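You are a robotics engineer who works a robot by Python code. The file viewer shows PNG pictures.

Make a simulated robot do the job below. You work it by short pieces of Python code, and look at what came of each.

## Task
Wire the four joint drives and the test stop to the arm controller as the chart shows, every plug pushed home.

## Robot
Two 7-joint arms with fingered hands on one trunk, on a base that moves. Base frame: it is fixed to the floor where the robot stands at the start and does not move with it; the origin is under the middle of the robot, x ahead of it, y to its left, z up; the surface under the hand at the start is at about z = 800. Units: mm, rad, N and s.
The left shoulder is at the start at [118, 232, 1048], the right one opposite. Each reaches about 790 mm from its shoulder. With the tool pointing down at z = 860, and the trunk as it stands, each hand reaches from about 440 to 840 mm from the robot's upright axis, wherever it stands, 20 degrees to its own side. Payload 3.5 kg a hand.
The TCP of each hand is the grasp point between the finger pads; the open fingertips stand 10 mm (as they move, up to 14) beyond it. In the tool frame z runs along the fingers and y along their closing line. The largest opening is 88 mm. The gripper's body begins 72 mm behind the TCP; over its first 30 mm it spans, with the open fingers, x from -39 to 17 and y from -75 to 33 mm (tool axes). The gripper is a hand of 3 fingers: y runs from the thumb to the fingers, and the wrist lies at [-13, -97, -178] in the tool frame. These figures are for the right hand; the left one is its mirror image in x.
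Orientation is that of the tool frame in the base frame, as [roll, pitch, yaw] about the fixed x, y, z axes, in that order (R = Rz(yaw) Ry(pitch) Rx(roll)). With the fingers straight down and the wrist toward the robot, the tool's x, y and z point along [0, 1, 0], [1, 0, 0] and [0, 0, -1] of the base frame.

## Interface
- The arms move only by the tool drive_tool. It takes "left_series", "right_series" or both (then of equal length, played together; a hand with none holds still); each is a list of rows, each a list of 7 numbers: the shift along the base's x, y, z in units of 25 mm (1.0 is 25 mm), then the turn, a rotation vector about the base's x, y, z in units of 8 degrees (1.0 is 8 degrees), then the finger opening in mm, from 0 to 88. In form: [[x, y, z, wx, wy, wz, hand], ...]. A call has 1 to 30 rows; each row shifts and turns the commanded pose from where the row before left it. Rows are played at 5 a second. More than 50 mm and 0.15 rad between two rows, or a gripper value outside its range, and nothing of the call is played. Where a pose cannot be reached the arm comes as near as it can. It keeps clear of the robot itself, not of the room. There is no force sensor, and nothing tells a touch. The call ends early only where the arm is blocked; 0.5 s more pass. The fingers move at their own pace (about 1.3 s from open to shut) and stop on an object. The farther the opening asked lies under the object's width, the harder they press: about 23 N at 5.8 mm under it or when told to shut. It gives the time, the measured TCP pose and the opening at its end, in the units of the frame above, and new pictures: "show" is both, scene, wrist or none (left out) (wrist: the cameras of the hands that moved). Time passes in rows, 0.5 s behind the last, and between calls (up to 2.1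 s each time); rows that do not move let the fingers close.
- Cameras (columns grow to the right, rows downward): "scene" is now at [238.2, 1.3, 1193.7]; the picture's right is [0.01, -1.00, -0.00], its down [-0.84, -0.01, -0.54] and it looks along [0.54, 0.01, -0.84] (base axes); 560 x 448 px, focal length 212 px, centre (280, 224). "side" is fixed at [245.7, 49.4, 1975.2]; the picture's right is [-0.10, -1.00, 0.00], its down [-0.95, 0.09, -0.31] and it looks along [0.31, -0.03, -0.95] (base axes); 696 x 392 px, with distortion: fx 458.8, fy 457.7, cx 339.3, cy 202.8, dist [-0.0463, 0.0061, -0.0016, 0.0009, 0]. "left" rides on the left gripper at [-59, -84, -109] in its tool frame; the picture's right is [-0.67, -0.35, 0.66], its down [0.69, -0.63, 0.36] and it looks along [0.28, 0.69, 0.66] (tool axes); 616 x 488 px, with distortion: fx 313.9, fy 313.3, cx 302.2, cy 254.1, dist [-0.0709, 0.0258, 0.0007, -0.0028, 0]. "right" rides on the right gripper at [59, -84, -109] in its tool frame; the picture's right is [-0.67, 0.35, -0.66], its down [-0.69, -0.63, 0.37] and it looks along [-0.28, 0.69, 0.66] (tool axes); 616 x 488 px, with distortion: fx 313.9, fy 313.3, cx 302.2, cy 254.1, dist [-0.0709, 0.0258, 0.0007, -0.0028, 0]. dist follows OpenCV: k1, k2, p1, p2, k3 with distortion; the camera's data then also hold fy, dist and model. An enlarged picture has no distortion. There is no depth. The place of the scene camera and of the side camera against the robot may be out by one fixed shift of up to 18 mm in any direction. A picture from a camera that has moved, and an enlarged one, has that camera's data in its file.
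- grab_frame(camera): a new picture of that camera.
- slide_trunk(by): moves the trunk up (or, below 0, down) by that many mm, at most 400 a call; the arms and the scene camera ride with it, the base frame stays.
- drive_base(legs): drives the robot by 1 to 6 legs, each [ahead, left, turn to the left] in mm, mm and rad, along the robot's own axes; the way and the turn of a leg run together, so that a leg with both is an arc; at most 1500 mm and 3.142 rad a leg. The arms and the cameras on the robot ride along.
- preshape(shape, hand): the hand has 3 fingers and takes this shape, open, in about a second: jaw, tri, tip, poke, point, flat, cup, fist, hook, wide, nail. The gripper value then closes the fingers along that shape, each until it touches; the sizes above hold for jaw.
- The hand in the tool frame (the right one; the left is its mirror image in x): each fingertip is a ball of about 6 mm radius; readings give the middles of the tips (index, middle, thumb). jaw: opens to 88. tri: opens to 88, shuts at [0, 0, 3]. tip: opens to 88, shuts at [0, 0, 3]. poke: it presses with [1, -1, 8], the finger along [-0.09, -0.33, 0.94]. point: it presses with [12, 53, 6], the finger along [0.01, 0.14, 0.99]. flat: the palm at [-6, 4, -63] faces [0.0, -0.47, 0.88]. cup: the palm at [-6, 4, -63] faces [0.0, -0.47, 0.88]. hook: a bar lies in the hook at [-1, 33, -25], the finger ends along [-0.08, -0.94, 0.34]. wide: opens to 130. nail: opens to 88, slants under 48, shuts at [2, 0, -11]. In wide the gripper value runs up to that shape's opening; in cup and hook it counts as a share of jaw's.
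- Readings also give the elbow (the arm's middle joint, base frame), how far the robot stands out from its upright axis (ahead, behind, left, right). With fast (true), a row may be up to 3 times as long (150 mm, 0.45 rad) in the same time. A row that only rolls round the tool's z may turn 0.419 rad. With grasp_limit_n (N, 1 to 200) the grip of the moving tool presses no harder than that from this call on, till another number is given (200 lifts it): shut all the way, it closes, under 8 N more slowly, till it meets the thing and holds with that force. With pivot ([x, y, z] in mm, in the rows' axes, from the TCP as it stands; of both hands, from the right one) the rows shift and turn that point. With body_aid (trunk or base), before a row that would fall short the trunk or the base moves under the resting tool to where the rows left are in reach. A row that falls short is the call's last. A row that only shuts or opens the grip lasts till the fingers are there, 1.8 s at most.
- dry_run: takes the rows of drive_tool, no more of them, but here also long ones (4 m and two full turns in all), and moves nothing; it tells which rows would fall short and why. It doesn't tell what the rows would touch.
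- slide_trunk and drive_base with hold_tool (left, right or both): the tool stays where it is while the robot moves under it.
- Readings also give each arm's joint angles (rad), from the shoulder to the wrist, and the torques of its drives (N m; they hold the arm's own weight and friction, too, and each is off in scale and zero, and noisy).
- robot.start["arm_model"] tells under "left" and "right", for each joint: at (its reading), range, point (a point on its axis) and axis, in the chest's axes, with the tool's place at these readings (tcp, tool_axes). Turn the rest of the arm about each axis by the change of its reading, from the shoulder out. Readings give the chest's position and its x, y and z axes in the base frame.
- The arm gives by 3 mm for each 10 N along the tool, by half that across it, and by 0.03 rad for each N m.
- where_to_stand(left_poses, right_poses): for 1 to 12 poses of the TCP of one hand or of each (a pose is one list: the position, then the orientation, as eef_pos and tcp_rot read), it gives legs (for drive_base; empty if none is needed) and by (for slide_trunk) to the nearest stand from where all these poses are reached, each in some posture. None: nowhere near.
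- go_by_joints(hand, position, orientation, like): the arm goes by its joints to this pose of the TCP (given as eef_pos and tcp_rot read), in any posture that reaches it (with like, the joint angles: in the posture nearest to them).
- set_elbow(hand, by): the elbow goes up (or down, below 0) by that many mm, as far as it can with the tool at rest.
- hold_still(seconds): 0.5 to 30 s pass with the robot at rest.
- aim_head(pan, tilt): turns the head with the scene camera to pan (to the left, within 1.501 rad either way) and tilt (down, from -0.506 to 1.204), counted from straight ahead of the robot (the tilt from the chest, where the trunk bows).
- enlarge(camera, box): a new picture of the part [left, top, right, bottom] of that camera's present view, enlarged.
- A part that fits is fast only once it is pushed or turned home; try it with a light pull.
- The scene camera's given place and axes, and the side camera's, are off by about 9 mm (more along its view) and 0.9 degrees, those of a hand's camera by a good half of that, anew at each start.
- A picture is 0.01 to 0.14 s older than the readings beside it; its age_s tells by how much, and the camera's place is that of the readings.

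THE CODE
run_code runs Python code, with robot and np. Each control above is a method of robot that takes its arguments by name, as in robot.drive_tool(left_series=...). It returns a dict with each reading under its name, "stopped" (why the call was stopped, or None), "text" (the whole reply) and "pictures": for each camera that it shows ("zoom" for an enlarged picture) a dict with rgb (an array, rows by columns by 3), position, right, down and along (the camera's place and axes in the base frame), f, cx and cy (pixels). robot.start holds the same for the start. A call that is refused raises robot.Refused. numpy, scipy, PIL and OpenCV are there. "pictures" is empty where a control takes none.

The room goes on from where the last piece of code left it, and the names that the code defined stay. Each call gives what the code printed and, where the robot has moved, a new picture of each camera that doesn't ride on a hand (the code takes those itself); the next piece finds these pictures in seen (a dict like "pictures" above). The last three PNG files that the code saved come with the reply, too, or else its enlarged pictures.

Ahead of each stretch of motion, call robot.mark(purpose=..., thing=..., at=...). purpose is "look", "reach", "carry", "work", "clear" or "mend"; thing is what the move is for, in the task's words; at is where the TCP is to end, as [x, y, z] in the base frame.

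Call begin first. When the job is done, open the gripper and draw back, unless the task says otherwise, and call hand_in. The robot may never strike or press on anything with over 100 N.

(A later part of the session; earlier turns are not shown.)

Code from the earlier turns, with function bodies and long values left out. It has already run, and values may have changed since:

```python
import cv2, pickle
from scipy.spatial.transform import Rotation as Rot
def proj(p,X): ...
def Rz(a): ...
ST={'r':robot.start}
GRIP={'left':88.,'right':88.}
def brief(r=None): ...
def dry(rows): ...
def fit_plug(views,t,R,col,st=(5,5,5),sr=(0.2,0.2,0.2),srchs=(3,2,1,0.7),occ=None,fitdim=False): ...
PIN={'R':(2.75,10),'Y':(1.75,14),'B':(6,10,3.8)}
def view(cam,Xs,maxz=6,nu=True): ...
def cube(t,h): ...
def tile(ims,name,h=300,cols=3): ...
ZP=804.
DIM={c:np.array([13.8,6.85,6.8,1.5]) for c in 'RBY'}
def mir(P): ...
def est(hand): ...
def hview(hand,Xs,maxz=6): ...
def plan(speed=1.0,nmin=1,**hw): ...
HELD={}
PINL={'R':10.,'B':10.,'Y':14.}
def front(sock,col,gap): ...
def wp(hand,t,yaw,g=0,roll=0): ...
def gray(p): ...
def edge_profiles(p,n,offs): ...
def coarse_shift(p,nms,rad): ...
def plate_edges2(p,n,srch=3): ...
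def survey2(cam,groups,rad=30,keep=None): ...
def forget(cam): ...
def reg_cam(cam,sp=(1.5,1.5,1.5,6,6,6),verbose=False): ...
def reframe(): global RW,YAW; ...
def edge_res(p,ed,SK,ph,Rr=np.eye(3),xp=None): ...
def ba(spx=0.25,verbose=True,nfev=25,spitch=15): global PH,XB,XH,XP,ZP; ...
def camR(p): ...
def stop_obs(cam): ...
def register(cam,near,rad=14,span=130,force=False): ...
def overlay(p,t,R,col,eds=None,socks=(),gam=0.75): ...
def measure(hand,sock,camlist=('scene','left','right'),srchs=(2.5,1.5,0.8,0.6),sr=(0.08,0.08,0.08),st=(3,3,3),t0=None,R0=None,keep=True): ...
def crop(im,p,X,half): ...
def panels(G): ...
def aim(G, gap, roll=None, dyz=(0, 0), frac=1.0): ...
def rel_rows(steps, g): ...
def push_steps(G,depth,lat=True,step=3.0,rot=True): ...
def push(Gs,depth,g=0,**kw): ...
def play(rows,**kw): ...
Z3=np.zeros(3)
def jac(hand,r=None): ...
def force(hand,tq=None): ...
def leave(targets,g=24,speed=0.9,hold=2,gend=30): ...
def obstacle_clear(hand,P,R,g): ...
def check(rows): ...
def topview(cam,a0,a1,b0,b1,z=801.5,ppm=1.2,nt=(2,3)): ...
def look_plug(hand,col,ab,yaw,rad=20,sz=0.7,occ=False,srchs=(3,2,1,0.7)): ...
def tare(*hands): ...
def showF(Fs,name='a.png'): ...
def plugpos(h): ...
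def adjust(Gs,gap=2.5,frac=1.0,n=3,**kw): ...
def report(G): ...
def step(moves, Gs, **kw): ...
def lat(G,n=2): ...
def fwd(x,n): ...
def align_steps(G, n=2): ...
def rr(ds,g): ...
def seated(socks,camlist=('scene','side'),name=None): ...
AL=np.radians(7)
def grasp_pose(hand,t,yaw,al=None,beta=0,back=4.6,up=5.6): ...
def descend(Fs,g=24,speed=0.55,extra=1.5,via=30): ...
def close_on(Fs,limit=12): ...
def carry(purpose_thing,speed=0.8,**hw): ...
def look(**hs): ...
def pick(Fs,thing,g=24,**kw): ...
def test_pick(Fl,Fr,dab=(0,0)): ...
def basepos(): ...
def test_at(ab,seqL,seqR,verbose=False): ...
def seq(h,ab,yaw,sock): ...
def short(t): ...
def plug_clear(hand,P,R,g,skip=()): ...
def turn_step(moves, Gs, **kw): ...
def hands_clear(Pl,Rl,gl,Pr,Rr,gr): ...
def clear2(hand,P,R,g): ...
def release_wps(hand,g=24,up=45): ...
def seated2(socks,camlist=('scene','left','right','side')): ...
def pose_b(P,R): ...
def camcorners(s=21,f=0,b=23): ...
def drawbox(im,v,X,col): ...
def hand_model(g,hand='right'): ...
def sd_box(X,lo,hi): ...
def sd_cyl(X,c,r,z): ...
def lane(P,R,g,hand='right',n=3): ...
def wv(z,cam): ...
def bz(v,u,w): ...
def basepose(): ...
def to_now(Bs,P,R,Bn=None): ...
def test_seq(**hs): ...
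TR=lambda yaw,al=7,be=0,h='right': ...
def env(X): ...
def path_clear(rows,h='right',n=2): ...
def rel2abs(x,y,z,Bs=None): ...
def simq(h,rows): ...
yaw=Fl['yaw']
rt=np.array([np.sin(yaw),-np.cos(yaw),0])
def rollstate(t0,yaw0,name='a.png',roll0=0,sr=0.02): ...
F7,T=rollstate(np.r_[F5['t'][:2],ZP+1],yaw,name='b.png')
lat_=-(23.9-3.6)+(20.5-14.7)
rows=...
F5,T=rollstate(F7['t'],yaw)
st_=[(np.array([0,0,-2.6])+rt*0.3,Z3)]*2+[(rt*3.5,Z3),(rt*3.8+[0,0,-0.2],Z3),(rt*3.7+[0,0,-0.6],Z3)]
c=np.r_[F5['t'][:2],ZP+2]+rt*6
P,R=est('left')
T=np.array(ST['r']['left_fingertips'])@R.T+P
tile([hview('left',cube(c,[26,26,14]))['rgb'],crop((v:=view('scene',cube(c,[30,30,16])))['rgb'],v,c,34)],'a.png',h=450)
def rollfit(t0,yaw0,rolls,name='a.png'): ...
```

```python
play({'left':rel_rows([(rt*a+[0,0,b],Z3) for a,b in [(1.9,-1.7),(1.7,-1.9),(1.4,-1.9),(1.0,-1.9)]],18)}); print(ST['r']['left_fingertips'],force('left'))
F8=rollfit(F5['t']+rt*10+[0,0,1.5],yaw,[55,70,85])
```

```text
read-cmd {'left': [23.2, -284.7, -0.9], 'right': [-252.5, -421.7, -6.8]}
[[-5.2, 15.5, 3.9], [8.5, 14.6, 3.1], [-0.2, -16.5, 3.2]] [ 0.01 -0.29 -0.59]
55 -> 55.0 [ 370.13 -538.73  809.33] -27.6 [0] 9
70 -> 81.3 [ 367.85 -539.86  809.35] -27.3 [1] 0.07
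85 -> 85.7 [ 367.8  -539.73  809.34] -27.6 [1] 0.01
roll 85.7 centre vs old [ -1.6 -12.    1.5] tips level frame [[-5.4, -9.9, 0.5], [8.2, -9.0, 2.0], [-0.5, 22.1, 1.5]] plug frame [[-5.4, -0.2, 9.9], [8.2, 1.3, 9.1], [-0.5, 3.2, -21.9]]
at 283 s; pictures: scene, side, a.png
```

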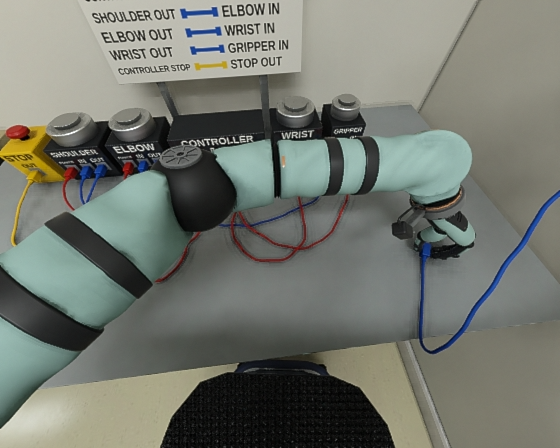

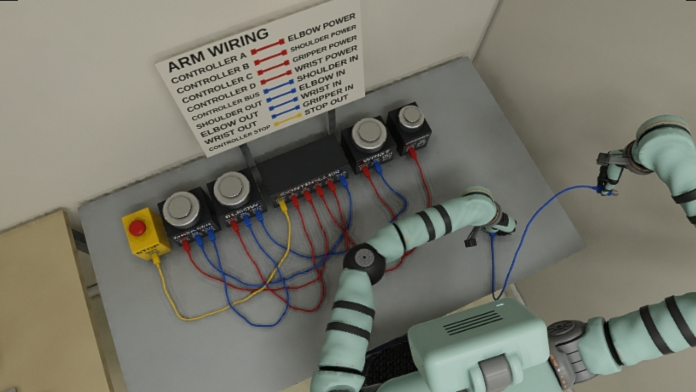

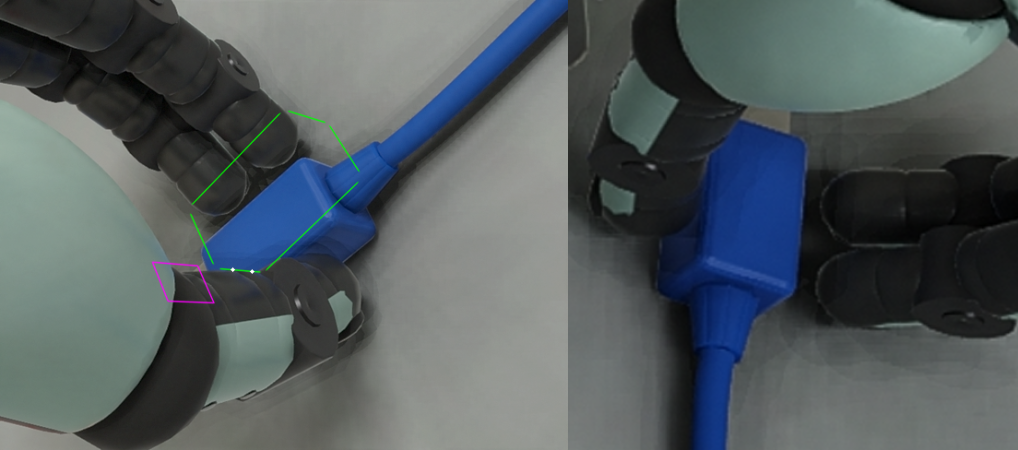

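```python
import inspect
brief()
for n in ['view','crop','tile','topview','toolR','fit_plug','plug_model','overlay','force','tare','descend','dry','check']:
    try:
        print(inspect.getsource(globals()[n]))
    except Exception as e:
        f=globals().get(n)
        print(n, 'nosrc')
from PIL import Image
for c in ['scene','side','left']:
    p=robot.grab_frame(camera=c)['pictures'][c]
    Image.fromarray(p['rgb']).resize((p['rgb'].shape[1]*2,p['rgb'].shape[0]*2),Image.LANCZOS).save(c+'.png')
```

```text
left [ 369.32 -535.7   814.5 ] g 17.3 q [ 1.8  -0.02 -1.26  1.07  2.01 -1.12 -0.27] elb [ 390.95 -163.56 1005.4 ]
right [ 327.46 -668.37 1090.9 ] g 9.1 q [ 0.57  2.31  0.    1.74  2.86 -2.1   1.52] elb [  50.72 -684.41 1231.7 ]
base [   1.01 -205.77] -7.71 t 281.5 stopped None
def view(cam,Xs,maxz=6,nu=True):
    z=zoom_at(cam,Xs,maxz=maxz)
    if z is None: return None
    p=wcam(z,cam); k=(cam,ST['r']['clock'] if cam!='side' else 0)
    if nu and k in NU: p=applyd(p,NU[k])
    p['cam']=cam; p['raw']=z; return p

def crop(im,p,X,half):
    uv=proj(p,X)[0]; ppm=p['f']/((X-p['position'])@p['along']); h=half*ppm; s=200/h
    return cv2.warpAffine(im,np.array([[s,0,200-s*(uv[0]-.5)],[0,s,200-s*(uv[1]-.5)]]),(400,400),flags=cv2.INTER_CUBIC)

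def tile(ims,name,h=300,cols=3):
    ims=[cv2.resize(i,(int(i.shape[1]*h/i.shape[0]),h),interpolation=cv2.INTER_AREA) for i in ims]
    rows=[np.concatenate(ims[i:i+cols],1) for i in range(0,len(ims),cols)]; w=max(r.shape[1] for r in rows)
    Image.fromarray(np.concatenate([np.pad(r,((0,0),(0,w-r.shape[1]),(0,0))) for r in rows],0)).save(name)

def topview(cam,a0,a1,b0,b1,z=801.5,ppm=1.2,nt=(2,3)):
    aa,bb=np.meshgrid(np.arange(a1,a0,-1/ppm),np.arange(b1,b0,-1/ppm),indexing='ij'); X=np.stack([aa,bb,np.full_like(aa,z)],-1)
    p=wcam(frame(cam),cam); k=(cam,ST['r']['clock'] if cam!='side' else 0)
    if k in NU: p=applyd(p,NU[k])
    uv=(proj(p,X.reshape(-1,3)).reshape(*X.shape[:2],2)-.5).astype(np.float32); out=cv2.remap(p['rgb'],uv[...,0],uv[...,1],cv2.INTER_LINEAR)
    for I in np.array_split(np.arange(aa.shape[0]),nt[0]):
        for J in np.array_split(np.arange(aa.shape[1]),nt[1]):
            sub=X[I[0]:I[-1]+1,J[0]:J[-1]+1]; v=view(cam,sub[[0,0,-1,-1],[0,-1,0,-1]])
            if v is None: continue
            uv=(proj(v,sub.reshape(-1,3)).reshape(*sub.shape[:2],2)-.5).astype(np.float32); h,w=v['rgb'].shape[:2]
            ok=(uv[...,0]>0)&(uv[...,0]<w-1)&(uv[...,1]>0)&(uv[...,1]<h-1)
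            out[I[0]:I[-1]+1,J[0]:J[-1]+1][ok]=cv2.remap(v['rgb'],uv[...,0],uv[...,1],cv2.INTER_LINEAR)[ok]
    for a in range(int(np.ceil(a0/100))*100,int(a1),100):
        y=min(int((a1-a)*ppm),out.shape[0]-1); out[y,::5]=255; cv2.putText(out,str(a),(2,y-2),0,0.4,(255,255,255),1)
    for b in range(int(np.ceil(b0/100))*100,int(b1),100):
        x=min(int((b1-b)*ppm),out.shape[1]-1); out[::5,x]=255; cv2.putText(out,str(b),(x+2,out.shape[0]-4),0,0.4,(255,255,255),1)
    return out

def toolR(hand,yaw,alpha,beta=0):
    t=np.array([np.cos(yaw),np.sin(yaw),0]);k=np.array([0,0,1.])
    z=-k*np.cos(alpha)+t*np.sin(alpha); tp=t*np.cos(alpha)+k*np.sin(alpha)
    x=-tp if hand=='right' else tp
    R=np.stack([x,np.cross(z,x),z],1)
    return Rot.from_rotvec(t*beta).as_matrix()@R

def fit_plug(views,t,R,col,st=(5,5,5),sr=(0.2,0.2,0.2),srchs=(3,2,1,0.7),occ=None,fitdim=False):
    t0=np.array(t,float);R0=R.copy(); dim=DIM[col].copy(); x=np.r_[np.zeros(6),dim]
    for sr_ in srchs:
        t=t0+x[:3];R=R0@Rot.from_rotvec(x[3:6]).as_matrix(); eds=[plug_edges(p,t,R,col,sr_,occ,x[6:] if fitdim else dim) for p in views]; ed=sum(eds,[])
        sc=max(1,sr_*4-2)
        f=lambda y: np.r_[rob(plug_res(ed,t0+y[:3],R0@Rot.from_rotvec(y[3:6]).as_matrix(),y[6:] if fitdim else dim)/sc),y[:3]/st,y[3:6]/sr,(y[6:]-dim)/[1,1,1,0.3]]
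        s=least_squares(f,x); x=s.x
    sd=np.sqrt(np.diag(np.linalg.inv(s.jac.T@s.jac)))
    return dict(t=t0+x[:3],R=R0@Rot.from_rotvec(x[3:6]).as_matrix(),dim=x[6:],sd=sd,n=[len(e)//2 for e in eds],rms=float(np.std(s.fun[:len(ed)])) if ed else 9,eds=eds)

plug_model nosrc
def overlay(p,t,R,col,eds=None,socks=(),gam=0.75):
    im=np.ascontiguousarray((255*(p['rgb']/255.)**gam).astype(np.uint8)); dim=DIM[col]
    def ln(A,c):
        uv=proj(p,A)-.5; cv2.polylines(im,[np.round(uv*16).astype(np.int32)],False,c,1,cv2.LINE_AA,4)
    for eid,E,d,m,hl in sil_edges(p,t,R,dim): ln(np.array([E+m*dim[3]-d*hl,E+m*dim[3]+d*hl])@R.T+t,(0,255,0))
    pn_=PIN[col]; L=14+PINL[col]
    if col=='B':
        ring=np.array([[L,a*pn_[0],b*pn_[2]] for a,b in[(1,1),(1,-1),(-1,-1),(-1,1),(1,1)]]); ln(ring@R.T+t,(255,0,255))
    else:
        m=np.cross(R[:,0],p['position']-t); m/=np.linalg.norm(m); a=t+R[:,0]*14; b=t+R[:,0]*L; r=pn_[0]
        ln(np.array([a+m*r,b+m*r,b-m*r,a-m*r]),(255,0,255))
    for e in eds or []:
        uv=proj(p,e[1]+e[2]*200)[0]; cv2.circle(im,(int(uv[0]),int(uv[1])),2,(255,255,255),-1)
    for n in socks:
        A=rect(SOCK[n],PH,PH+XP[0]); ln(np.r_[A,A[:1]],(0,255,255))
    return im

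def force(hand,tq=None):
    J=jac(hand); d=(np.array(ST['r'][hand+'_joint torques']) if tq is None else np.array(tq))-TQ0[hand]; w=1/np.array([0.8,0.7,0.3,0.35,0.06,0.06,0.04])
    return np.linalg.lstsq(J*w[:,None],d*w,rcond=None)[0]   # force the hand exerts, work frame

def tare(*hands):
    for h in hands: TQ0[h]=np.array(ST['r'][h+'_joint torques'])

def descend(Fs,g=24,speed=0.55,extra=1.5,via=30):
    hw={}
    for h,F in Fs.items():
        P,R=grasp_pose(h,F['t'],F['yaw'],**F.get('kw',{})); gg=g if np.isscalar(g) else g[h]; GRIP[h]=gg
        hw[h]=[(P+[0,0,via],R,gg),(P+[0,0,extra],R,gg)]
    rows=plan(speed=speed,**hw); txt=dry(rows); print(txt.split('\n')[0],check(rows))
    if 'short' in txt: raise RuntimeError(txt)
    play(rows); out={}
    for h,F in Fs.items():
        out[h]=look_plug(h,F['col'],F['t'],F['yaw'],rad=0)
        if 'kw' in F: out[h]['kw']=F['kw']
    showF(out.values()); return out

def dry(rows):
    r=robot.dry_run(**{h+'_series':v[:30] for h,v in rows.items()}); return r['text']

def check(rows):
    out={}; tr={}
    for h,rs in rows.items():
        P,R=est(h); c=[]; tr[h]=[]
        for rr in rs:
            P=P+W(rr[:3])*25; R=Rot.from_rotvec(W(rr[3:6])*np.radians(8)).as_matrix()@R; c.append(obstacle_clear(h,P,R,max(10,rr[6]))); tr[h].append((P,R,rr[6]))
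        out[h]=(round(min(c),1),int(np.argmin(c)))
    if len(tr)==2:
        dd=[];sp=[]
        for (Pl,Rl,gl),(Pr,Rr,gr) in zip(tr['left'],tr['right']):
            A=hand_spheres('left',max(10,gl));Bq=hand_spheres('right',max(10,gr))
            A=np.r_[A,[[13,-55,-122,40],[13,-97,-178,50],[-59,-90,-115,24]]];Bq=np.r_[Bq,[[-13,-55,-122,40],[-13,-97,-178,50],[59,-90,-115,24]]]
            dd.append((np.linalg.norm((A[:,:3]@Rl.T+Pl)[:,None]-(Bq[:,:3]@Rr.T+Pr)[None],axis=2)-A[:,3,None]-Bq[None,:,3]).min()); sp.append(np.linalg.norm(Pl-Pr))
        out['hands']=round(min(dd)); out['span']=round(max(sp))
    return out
at 283 s; pictures: scene.png, side.png, left.png
```

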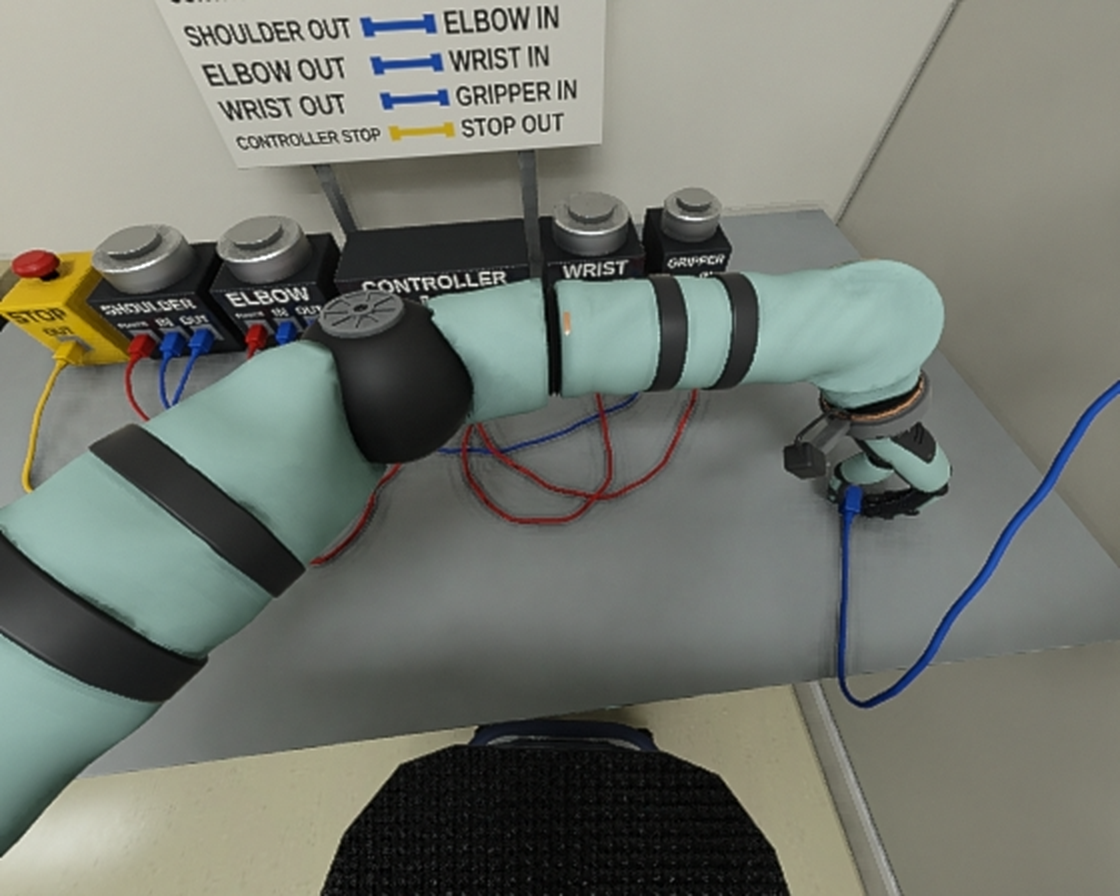

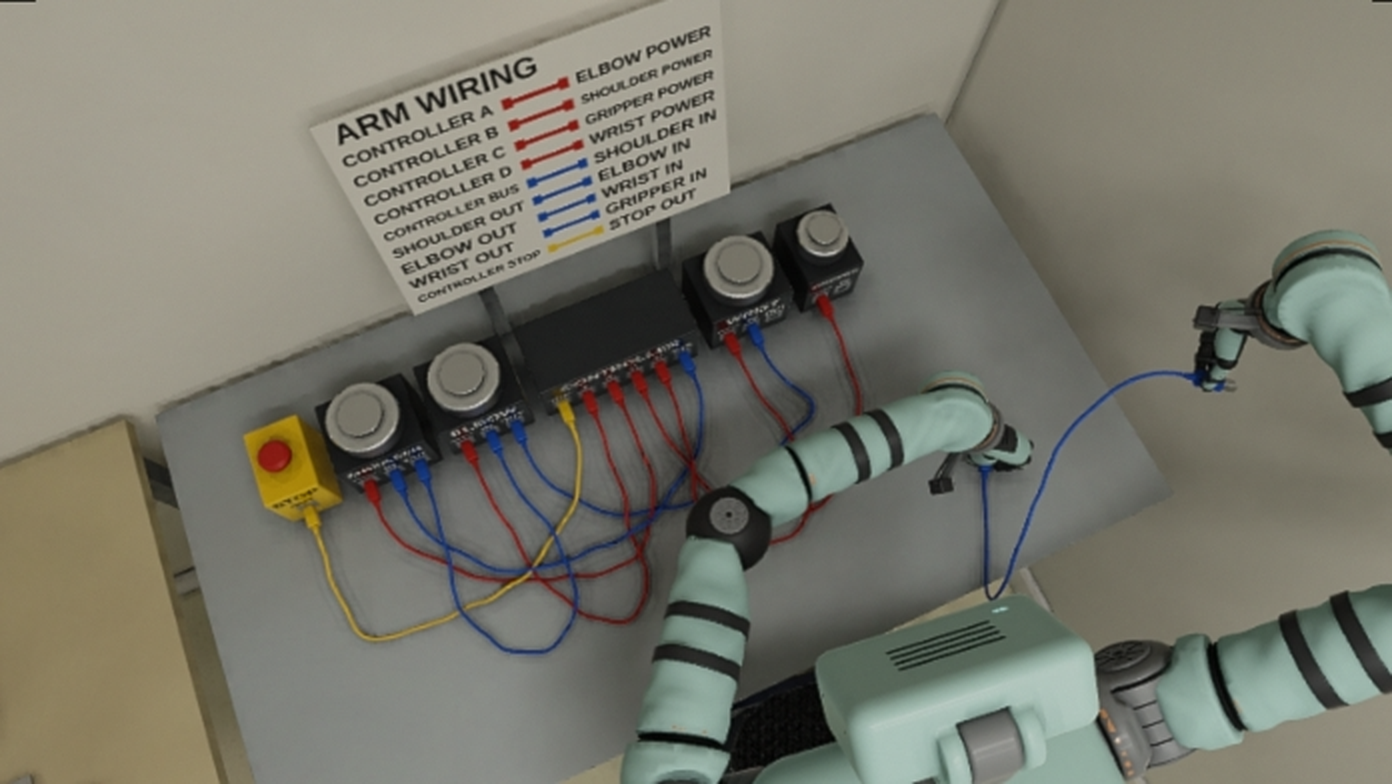

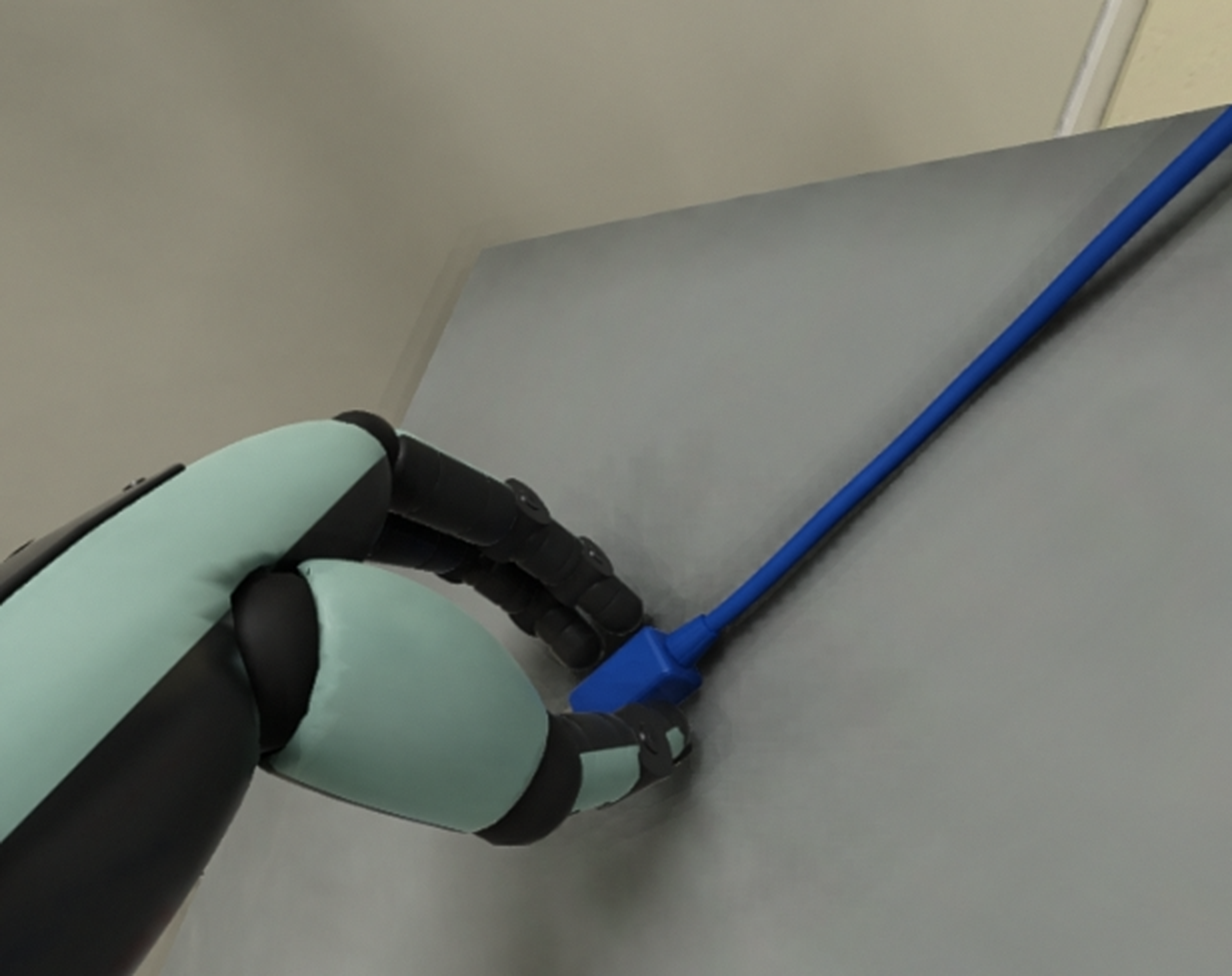

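```python
print(DIM,PIN,PINL,AL)
t0=F5['t']
v=hview('left',cube(t0,[26,26,12]))
g=lambda im:(255*(im/255.)**0.7).astype(np.uint8)
Image.fromarray(g(v['rgb'])).save('a.png')
us=[view(c,cube(t0,[30,30,16])) for c in('scene','side')]
tile([g(crop(u['rgb'],u,t0,36)) for u in us if u is not None],'b.png',h=500)
P,R=est('right'); v2=hview('right',cube(P+R@HELD['right']['t'],22)); Image.fromarray(g(v2['rgb'])).save('c.png')
```

```text
{'R': array([13.8 ,  6.85,  6.8 ,  1.5 ]), 'B': array([13.8 ,  6.85,  6.8 ,  1.5 ]), 'Y': array([13.8 ,  6.85,  6.8 ,  1.5 ])} {'R': (2.75, 10), 'Y': (1.75, 14), 'B': (6, 12.0, 4.1)} {'R': 10.0, 'B': 12.0, 'Y': 14.0} 0.12217304763960307
at 283 s; pictures: a.png, b.png, c.png
```

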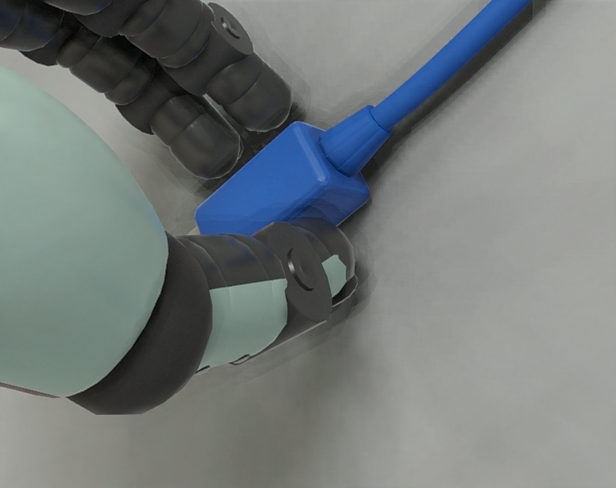

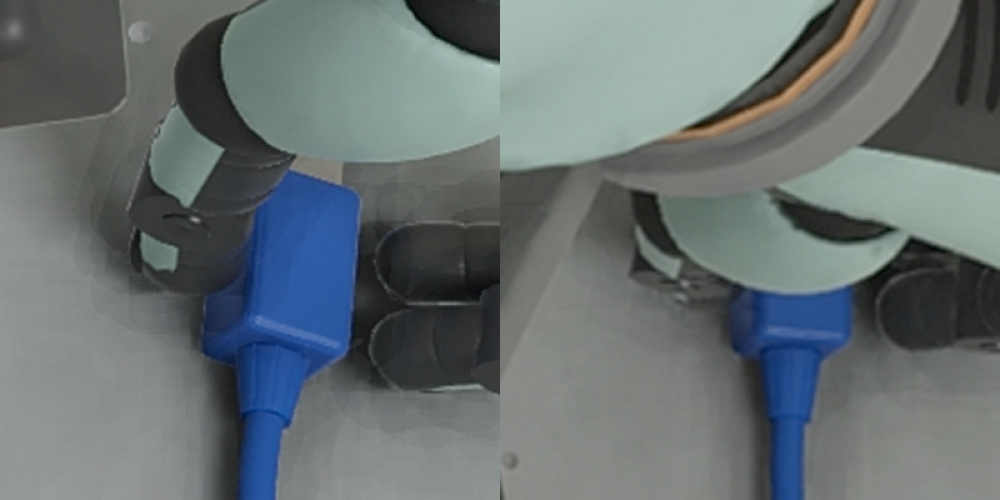

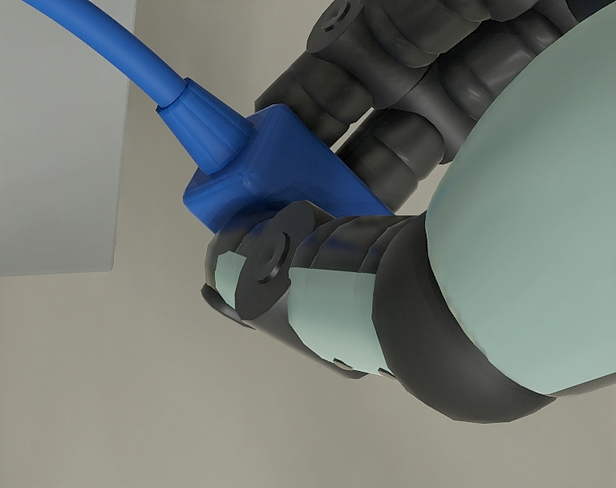

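```python
u=view('scene',cube(t0,[30,30,16]))
Fs_=fit_plug([u],t0,Rz(yaw),'B',st=(8,8,0.5),sr=(0.02,0.02,0.2),srchs=(4,3,2,1,0.7)); print(Fs_['t'],Fs_['n'],Fs_['rms'],np.degrees(np.arctan2(Fs_['R'][1,0],Fs_['R'][0,0])))
Fl_=fit_plug([v],t0,Rz(yaw),'B',st=(8,8,0.5),sr=(0.02,0.02,0.2),srchs=(4,3,2,1,0.7)); print(Fl_['t'],Fl_['n'],Fl_['rms'],np.degrees(np.arctan2(Fl_['R'][1,0],Fl_['R'][0,0])))
def boxov(p,F,hy,hz,half=26):
    im=np.ascontiguousarray(g(p['rgb'])); s=3; im=cv2.resize(im,None,fx=s,fy=s,interpolation=cv2.INTER_CUBIC)
    def ln(A,c): 
        uv=proj(p,np.array(A)@F['R'].T+F['t'])*s-.5; cv2.polylines(im,[np.round(uv*16).astype(np.int32)],False,c,1,cv2.LINE_AA,4)
    ln([[13.8,-hy,hz],[25.8,-hy,hz],[25.8,hy,hz],[13.8,hy,hz]],(255,0,255)); ln([[13.8,hy,-hz],[25.8,hy,-hz],[25.8,hy,hz]],(255,0,255))
    ln([[13,6,6.8],[13,-6,6.8],[-13,-6,6.8],[-13,6,6.8],[13,6,6.8]],(0,255,0))
    c=proj(p,F['t']+F['R'][:,0]*8)[0]*s; w=int(half*p['f']/((F['t']-p['position'])@p['along'])*s); x,y=int(c[0]),int(c[1])
    im=np.pad(im,((w,w),(w,w),(0,0))); return im[y:y+2*w,x:x+2*w]
tile([boxov(u,Fs_,6,4.1),boxov(u,Fs_,4.1,6)],'a.png',h=700)
tile([boxov(v,Fl_,6,4.1),boxov(v,Fl_,4.1,6)],'b.png',h=700)
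```

```text
[ 370.77 -532.31  807.9 ] [5] 0.15646056358771332 -30.29566838911624
[ 373.85 -534.    807.9 ] [5] 0.2174426952337912 -30.57251690018914
at 283 s; pictures: a.png, b.png
```

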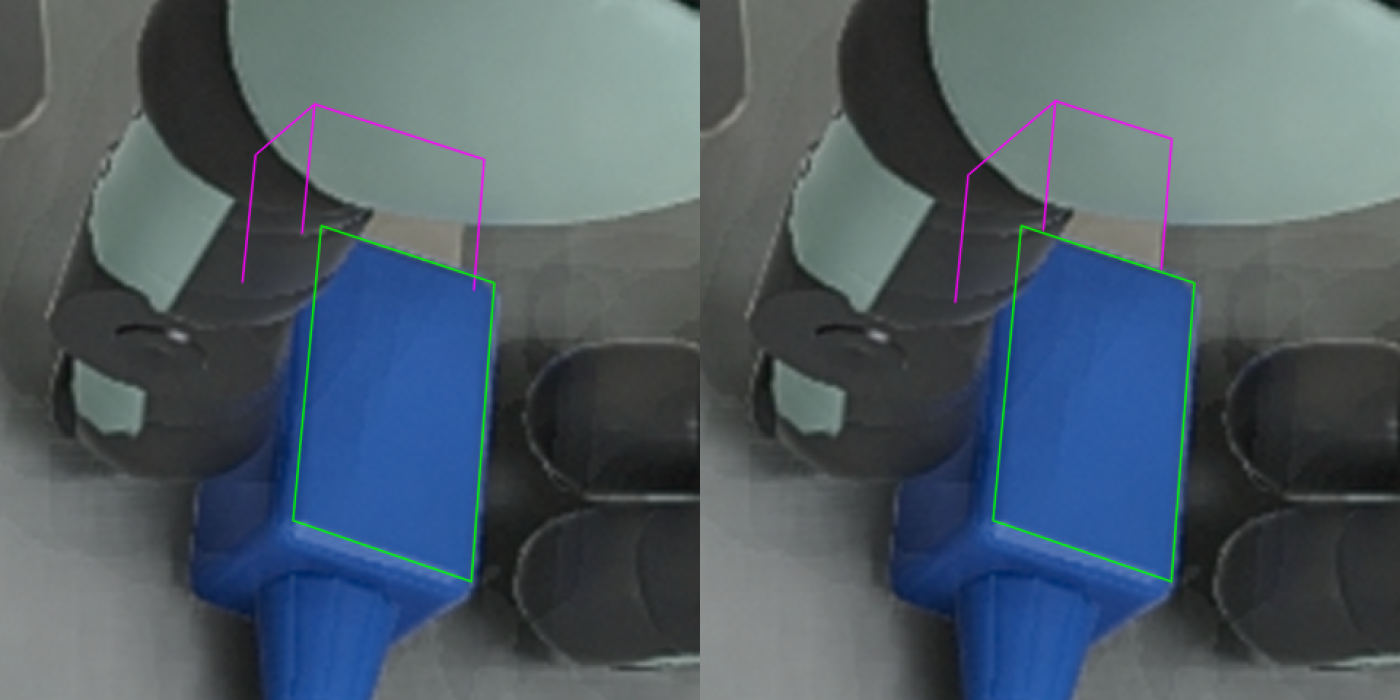

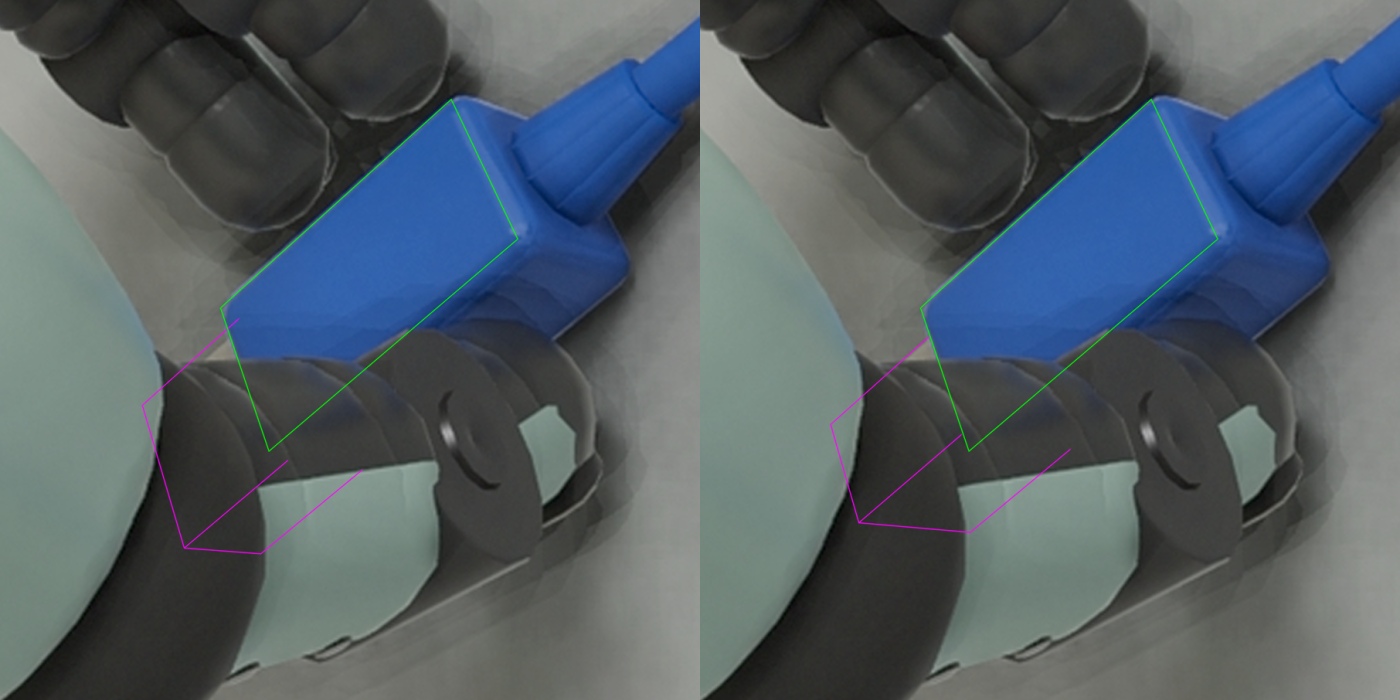

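```python
A=topview('scene',150,720,-780,-200,ppm=1.3); Bv=topview('side',150,720,-780,-200,ppm=1.3)
tile([A,Bv],'a.png',h=740)
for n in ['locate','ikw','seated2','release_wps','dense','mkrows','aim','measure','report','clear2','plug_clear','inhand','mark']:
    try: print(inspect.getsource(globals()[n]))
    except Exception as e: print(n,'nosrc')
print(F5['t'],np.degrees(yaw), ST['r']['left_fingertips'])
```

```text
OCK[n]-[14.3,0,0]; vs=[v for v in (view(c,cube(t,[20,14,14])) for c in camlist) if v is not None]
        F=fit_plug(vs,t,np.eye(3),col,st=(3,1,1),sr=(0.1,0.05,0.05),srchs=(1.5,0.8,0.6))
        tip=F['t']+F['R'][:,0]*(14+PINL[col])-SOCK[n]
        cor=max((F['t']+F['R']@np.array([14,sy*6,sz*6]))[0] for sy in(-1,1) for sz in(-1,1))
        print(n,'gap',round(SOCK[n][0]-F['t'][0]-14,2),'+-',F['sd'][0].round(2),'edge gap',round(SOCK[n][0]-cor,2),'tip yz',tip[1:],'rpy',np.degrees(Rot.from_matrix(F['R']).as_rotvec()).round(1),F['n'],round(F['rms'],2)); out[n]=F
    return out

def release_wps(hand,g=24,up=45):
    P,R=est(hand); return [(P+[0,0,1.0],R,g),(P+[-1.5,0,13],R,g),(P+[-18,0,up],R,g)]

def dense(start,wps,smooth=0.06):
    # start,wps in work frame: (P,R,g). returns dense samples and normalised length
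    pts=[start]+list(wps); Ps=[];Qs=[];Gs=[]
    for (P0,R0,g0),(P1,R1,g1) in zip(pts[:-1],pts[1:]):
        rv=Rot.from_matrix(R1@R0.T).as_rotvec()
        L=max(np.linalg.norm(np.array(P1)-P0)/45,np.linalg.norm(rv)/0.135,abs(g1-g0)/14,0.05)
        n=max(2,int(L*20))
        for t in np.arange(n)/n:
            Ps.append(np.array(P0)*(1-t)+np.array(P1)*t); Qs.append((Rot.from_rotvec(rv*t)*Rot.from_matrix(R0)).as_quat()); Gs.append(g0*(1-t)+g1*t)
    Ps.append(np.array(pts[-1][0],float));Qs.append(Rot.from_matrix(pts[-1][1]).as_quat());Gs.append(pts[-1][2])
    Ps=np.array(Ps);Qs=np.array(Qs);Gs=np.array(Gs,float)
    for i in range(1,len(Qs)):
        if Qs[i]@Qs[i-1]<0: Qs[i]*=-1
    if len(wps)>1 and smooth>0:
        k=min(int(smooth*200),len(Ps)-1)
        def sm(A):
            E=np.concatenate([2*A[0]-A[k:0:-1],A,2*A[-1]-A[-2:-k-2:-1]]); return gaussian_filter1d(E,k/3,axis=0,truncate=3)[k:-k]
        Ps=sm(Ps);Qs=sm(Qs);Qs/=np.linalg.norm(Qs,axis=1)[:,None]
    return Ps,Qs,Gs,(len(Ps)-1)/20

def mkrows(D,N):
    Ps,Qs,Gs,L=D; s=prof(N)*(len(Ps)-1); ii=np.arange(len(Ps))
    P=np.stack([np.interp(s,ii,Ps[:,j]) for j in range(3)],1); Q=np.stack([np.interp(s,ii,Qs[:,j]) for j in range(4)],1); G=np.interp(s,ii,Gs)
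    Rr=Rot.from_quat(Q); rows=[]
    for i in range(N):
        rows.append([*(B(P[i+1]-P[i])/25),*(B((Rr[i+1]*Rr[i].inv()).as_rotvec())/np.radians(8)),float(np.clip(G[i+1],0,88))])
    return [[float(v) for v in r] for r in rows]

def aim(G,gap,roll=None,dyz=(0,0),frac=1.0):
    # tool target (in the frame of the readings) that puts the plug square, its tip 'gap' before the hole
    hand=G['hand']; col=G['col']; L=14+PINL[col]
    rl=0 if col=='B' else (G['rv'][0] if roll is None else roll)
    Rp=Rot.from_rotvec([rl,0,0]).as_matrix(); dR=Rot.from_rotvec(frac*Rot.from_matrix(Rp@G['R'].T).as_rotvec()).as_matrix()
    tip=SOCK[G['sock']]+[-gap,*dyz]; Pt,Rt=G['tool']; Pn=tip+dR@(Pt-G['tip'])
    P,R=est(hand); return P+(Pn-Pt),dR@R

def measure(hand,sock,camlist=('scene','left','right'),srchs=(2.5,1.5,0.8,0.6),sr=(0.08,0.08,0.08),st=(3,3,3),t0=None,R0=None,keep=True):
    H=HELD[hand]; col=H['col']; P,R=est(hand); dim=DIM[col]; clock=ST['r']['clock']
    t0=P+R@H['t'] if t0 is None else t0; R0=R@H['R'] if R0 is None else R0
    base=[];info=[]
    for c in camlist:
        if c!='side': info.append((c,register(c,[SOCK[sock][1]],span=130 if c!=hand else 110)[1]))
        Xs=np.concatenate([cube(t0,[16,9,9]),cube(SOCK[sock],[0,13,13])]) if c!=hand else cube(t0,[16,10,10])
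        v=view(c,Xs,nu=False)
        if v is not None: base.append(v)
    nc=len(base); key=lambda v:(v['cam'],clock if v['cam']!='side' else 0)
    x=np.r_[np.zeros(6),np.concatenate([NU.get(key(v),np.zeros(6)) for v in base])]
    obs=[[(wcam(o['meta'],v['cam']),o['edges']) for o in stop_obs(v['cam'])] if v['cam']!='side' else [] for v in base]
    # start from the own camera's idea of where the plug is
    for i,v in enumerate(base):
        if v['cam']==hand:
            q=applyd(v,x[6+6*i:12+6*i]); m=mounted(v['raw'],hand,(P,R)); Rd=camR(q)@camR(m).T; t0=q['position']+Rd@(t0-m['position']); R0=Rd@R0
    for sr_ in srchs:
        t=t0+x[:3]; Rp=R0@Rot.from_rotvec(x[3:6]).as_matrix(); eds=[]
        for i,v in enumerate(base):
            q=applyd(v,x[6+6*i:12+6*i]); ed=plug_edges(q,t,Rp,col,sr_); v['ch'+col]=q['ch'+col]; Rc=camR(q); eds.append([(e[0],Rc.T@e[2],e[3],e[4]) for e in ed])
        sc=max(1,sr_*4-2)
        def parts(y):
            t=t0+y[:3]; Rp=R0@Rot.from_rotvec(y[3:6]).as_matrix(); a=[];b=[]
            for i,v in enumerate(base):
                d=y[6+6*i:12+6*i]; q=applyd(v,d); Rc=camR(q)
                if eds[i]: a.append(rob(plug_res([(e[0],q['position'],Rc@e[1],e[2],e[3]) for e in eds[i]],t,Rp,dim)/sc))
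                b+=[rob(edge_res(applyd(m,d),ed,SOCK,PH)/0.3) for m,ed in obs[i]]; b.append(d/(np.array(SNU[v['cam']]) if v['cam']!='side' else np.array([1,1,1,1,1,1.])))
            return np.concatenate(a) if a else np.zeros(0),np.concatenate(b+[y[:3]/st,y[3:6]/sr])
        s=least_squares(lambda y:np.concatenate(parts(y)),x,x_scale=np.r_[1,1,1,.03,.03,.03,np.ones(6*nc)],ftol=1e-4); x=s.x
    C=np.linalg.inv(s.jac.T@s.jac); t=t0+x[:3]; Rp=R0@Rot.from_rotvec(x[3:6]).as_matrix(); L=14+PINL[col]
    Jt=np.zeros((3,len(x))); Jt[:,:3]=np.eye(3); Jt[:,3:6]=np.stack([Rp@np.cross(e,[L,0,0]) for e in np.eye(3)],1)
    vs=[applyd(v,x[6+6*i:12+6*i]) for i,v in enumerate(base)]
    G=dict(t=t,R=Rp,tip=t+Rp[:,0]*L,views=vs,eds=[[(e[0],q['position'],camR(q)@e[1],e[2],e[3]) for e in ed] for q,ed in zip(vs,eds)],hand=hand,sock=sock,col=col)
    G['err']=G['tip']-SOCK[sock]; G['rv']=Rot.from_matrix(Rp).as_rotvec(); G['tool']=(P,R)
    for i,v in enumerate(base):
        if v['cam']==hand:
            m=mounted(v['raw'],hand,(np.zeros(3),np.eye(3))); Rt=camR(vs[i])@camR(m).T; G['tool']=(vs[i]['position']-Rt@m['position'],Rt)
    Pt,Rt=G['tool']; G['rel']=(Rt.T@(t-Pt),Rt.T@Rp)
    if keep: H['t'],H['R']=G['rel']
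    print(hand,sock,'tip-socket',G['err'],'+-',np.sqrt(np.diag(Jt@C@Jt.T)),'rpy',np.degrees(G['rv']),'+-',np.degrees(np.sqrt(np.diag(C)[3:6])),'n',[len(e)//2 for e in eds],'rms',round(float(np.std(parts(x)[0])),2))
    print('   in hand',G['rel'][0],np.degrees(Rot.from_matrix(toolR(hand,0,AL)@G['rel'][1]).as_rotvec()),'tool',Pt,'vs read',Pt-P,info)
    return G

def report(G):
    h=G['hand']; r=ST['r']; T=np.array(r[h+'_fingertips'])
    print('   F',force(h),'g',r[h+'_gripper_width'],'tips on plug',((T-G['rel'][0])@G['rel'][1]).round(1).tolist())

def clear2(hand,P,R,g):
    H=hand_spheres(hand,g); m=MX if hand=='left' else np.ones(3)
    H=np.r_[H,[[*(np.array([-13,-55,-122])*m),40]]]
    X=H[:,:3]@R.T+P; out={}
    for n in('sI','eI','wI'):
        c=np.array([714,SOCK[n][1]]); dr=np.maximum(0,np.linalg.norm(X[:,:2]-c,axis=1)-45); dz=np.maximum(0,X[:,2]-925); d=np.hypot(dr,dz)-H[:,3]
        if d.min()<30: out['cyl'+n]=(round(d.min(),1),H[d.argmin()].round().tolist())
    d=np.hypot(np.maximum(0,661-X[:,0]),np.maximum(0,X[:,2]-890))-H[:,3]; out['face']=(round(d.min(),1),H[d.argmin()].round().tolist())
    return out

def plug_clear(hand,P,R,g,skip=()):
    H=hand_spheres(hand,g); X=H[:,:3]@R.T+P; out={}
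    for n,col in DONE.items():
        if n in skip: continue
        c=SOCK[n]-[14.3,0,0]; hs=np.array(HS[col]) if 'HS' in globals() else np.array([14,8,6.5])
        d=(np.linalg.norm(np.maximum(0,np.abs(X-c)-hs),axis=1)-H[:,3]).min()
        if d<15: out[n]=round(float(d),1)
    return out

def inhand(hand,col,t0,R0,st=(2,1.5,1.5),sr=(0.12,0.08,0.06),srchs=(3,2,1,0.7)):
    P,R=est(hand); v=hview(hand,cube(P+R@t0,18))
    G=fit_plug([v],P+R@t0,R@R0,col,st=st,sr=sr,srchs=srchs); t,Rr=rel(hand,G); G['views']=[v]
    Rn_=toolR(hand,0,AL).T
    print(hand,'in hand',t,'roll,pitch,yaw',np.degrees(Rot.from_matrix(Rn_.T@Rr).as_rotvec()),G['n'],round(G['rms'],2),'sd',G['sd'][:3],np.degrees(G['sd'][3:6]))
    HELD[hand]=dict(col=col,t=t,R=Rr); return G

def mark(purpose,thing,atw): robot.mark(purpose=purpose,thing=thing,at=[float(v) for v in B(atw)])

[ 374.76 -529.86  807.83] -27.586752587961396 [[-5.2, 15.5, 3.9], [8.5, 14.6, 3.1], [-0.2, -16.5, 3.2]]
at 283 s; pictures: a.png
```

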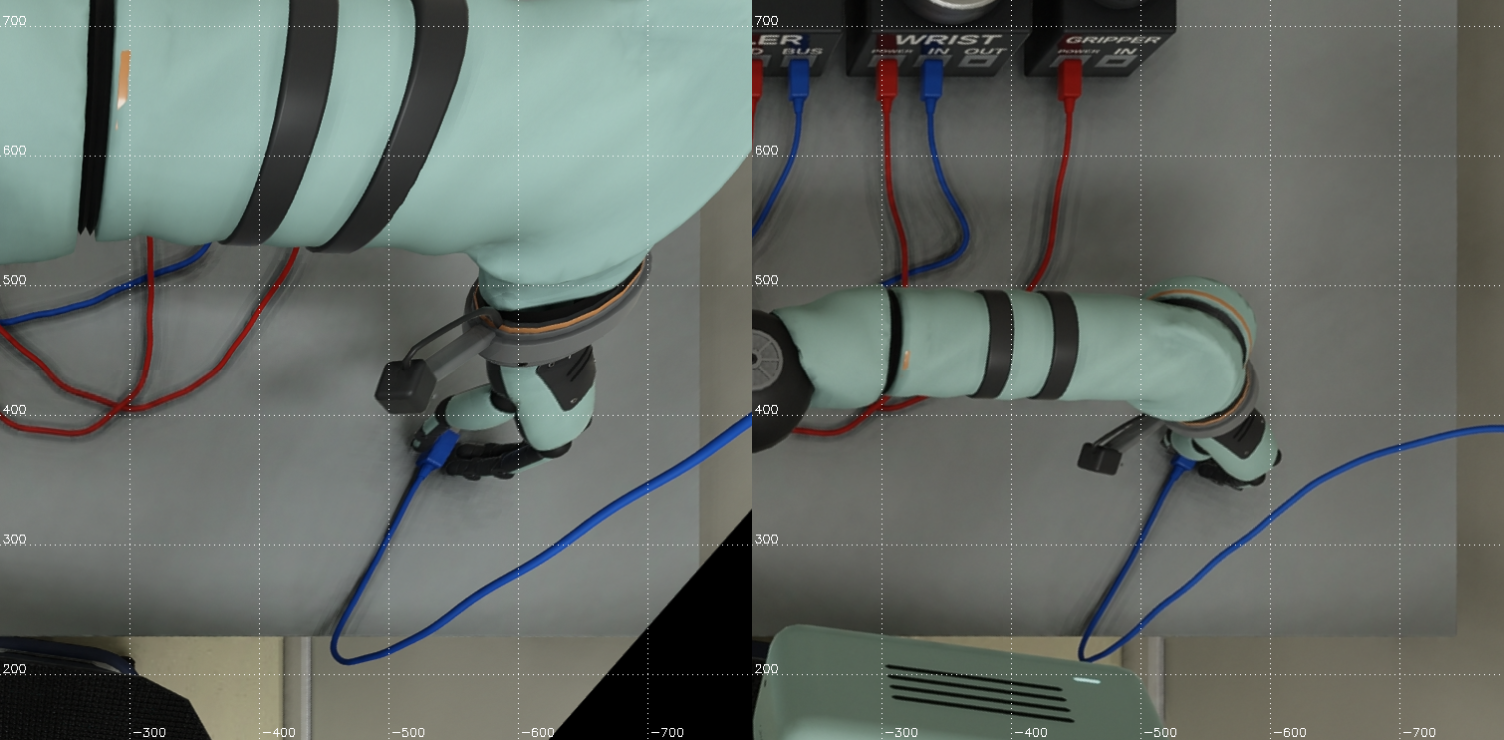

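```python
FL=Fl_; FL['yaw']=np.arctan2(FL['R'][1,0],FL['R'][0,0]); FL['col']='B'; FL['kw']=dict(al=np.radians(2.5),back=3.2,up=6.6)
Pg,Rg=grasp_pose('left',FL['t'],FL['yaw'],**FL['kw']); print(Pg,est('left')[0])
HELD['left']=dict(col='B',t=Rg.T@(FL['t']-Pg),R=Rg.T@Rz(FL['yaw']))
tS=np.array([357,-370,800.5+13.9]); yS=32
tg=front('gI','B',6)
Lw=[wp('left',FL['t']+[0,4,16],-27),wp('left',[378,-450,836],3,roll=18),wp('left',tS+[0,0,12],yS,roll=42),wp('left',tS,yS,roll=45)]
Rw=[wp('right',[385,-655,1035],-105,roll=-26),wp('right',[470,-600,950],-55,roll=-24),wp('right',[545,-525,885],-18,roll=-20),wp('right',[572,-492,866],-8,roll=-18)]
GRIP_=dict(GRIP); GRIP['left']=0
rows=plan(speed=0.8,left=Lw,right=Rw); GRIP.update(GRIP_)
print(len(rows['left'])); print(dry(rows)); print(check(rows))
for h in('left','right'): print(h,simq(h,rows))
print([ (j['range']) for j in robot.start['arm_model']['right']['joints']] if 'joints' in robot.start['arm_model']['right'] else robot.start['arm_model']['right'])
```

```text
[ 370.34 -533.66  814.5 ] [ 370.01 -534.59  814.05]
21
right hand would fall short: row 19, 20, 21 (row 19: joint 1, 2 at its end (1 is at the shoulder); short by 22.0 mm and 0.105 rad; another posture of the arm reaches the last pose; with body_aid the robot looks for a place from which the rows are in reach)
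left fingertips at the last pose, as now bent (base frame): [[459.0, -255.0, 805.0], [469.0, -245.0, 806.0], [446.0, -237.0, 828.0]]
right fingertips at the last pose, as now bent (base frame): [[687.0, -279.0, 867.0], [701.0, -276.0, 868.0], [695.0, -297.0, 875.0]]
{'left': (np.float64(216.6), 0), 'right': (np.float64(72.2), 20), 'hands': 68, 'span': 299}
left [ 2.19  0.12 -1.73  1.33  2.48 -1.53  1.06]
right [-1.1   2.52  1.32  1.56  2.42 -1.   -0.8 ]
{'at': [2.29685, 1.36048, -1.09781, 2.25095, -2.12407, 2.08218, -2.41484], 'range': [[-1.15192, 2.96706], [-0.40143, 2.56563], [-2.56563, 2.56563], [0.03491, 2.51327], [-2.86234, 2.86234], [-2.86234, 2.86234], [-3.00197, 3.00197]], 'point': [[35.9, -173.4, 0.3], [50.6, -231.0, 32.0], [83.4, -297.7, 83.4], [168.0, -433.9, 223.3], [179.8, -348.3, 265.0], [177.1, -157.1, 299.9], [221.4, -157.1, 267.3]], 'axis': [[-0.001, -0.9554, 0.2952], [0.6667, -0.2207, -0.7119], [0.3632, -0.738, 0.5688], [-0.89, -0.0941, 0.4461], [-0.0141, 0.9837, 0.1794], [0.0621, 0.6479, -0.7592], [0.8059, 0.0009, -0.5921]], 'slides': [False, False, False, False, False, False, False], 'tcp': [321.0, -144.3, 157.4], 'tool_axes': [[-0.0004, 1.0, 0.0008], [0.9579, 0.0002, 0.2872], [0.2872, 0.0009, -0.9579]]}
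at 283 s; pictures: scene, side
```

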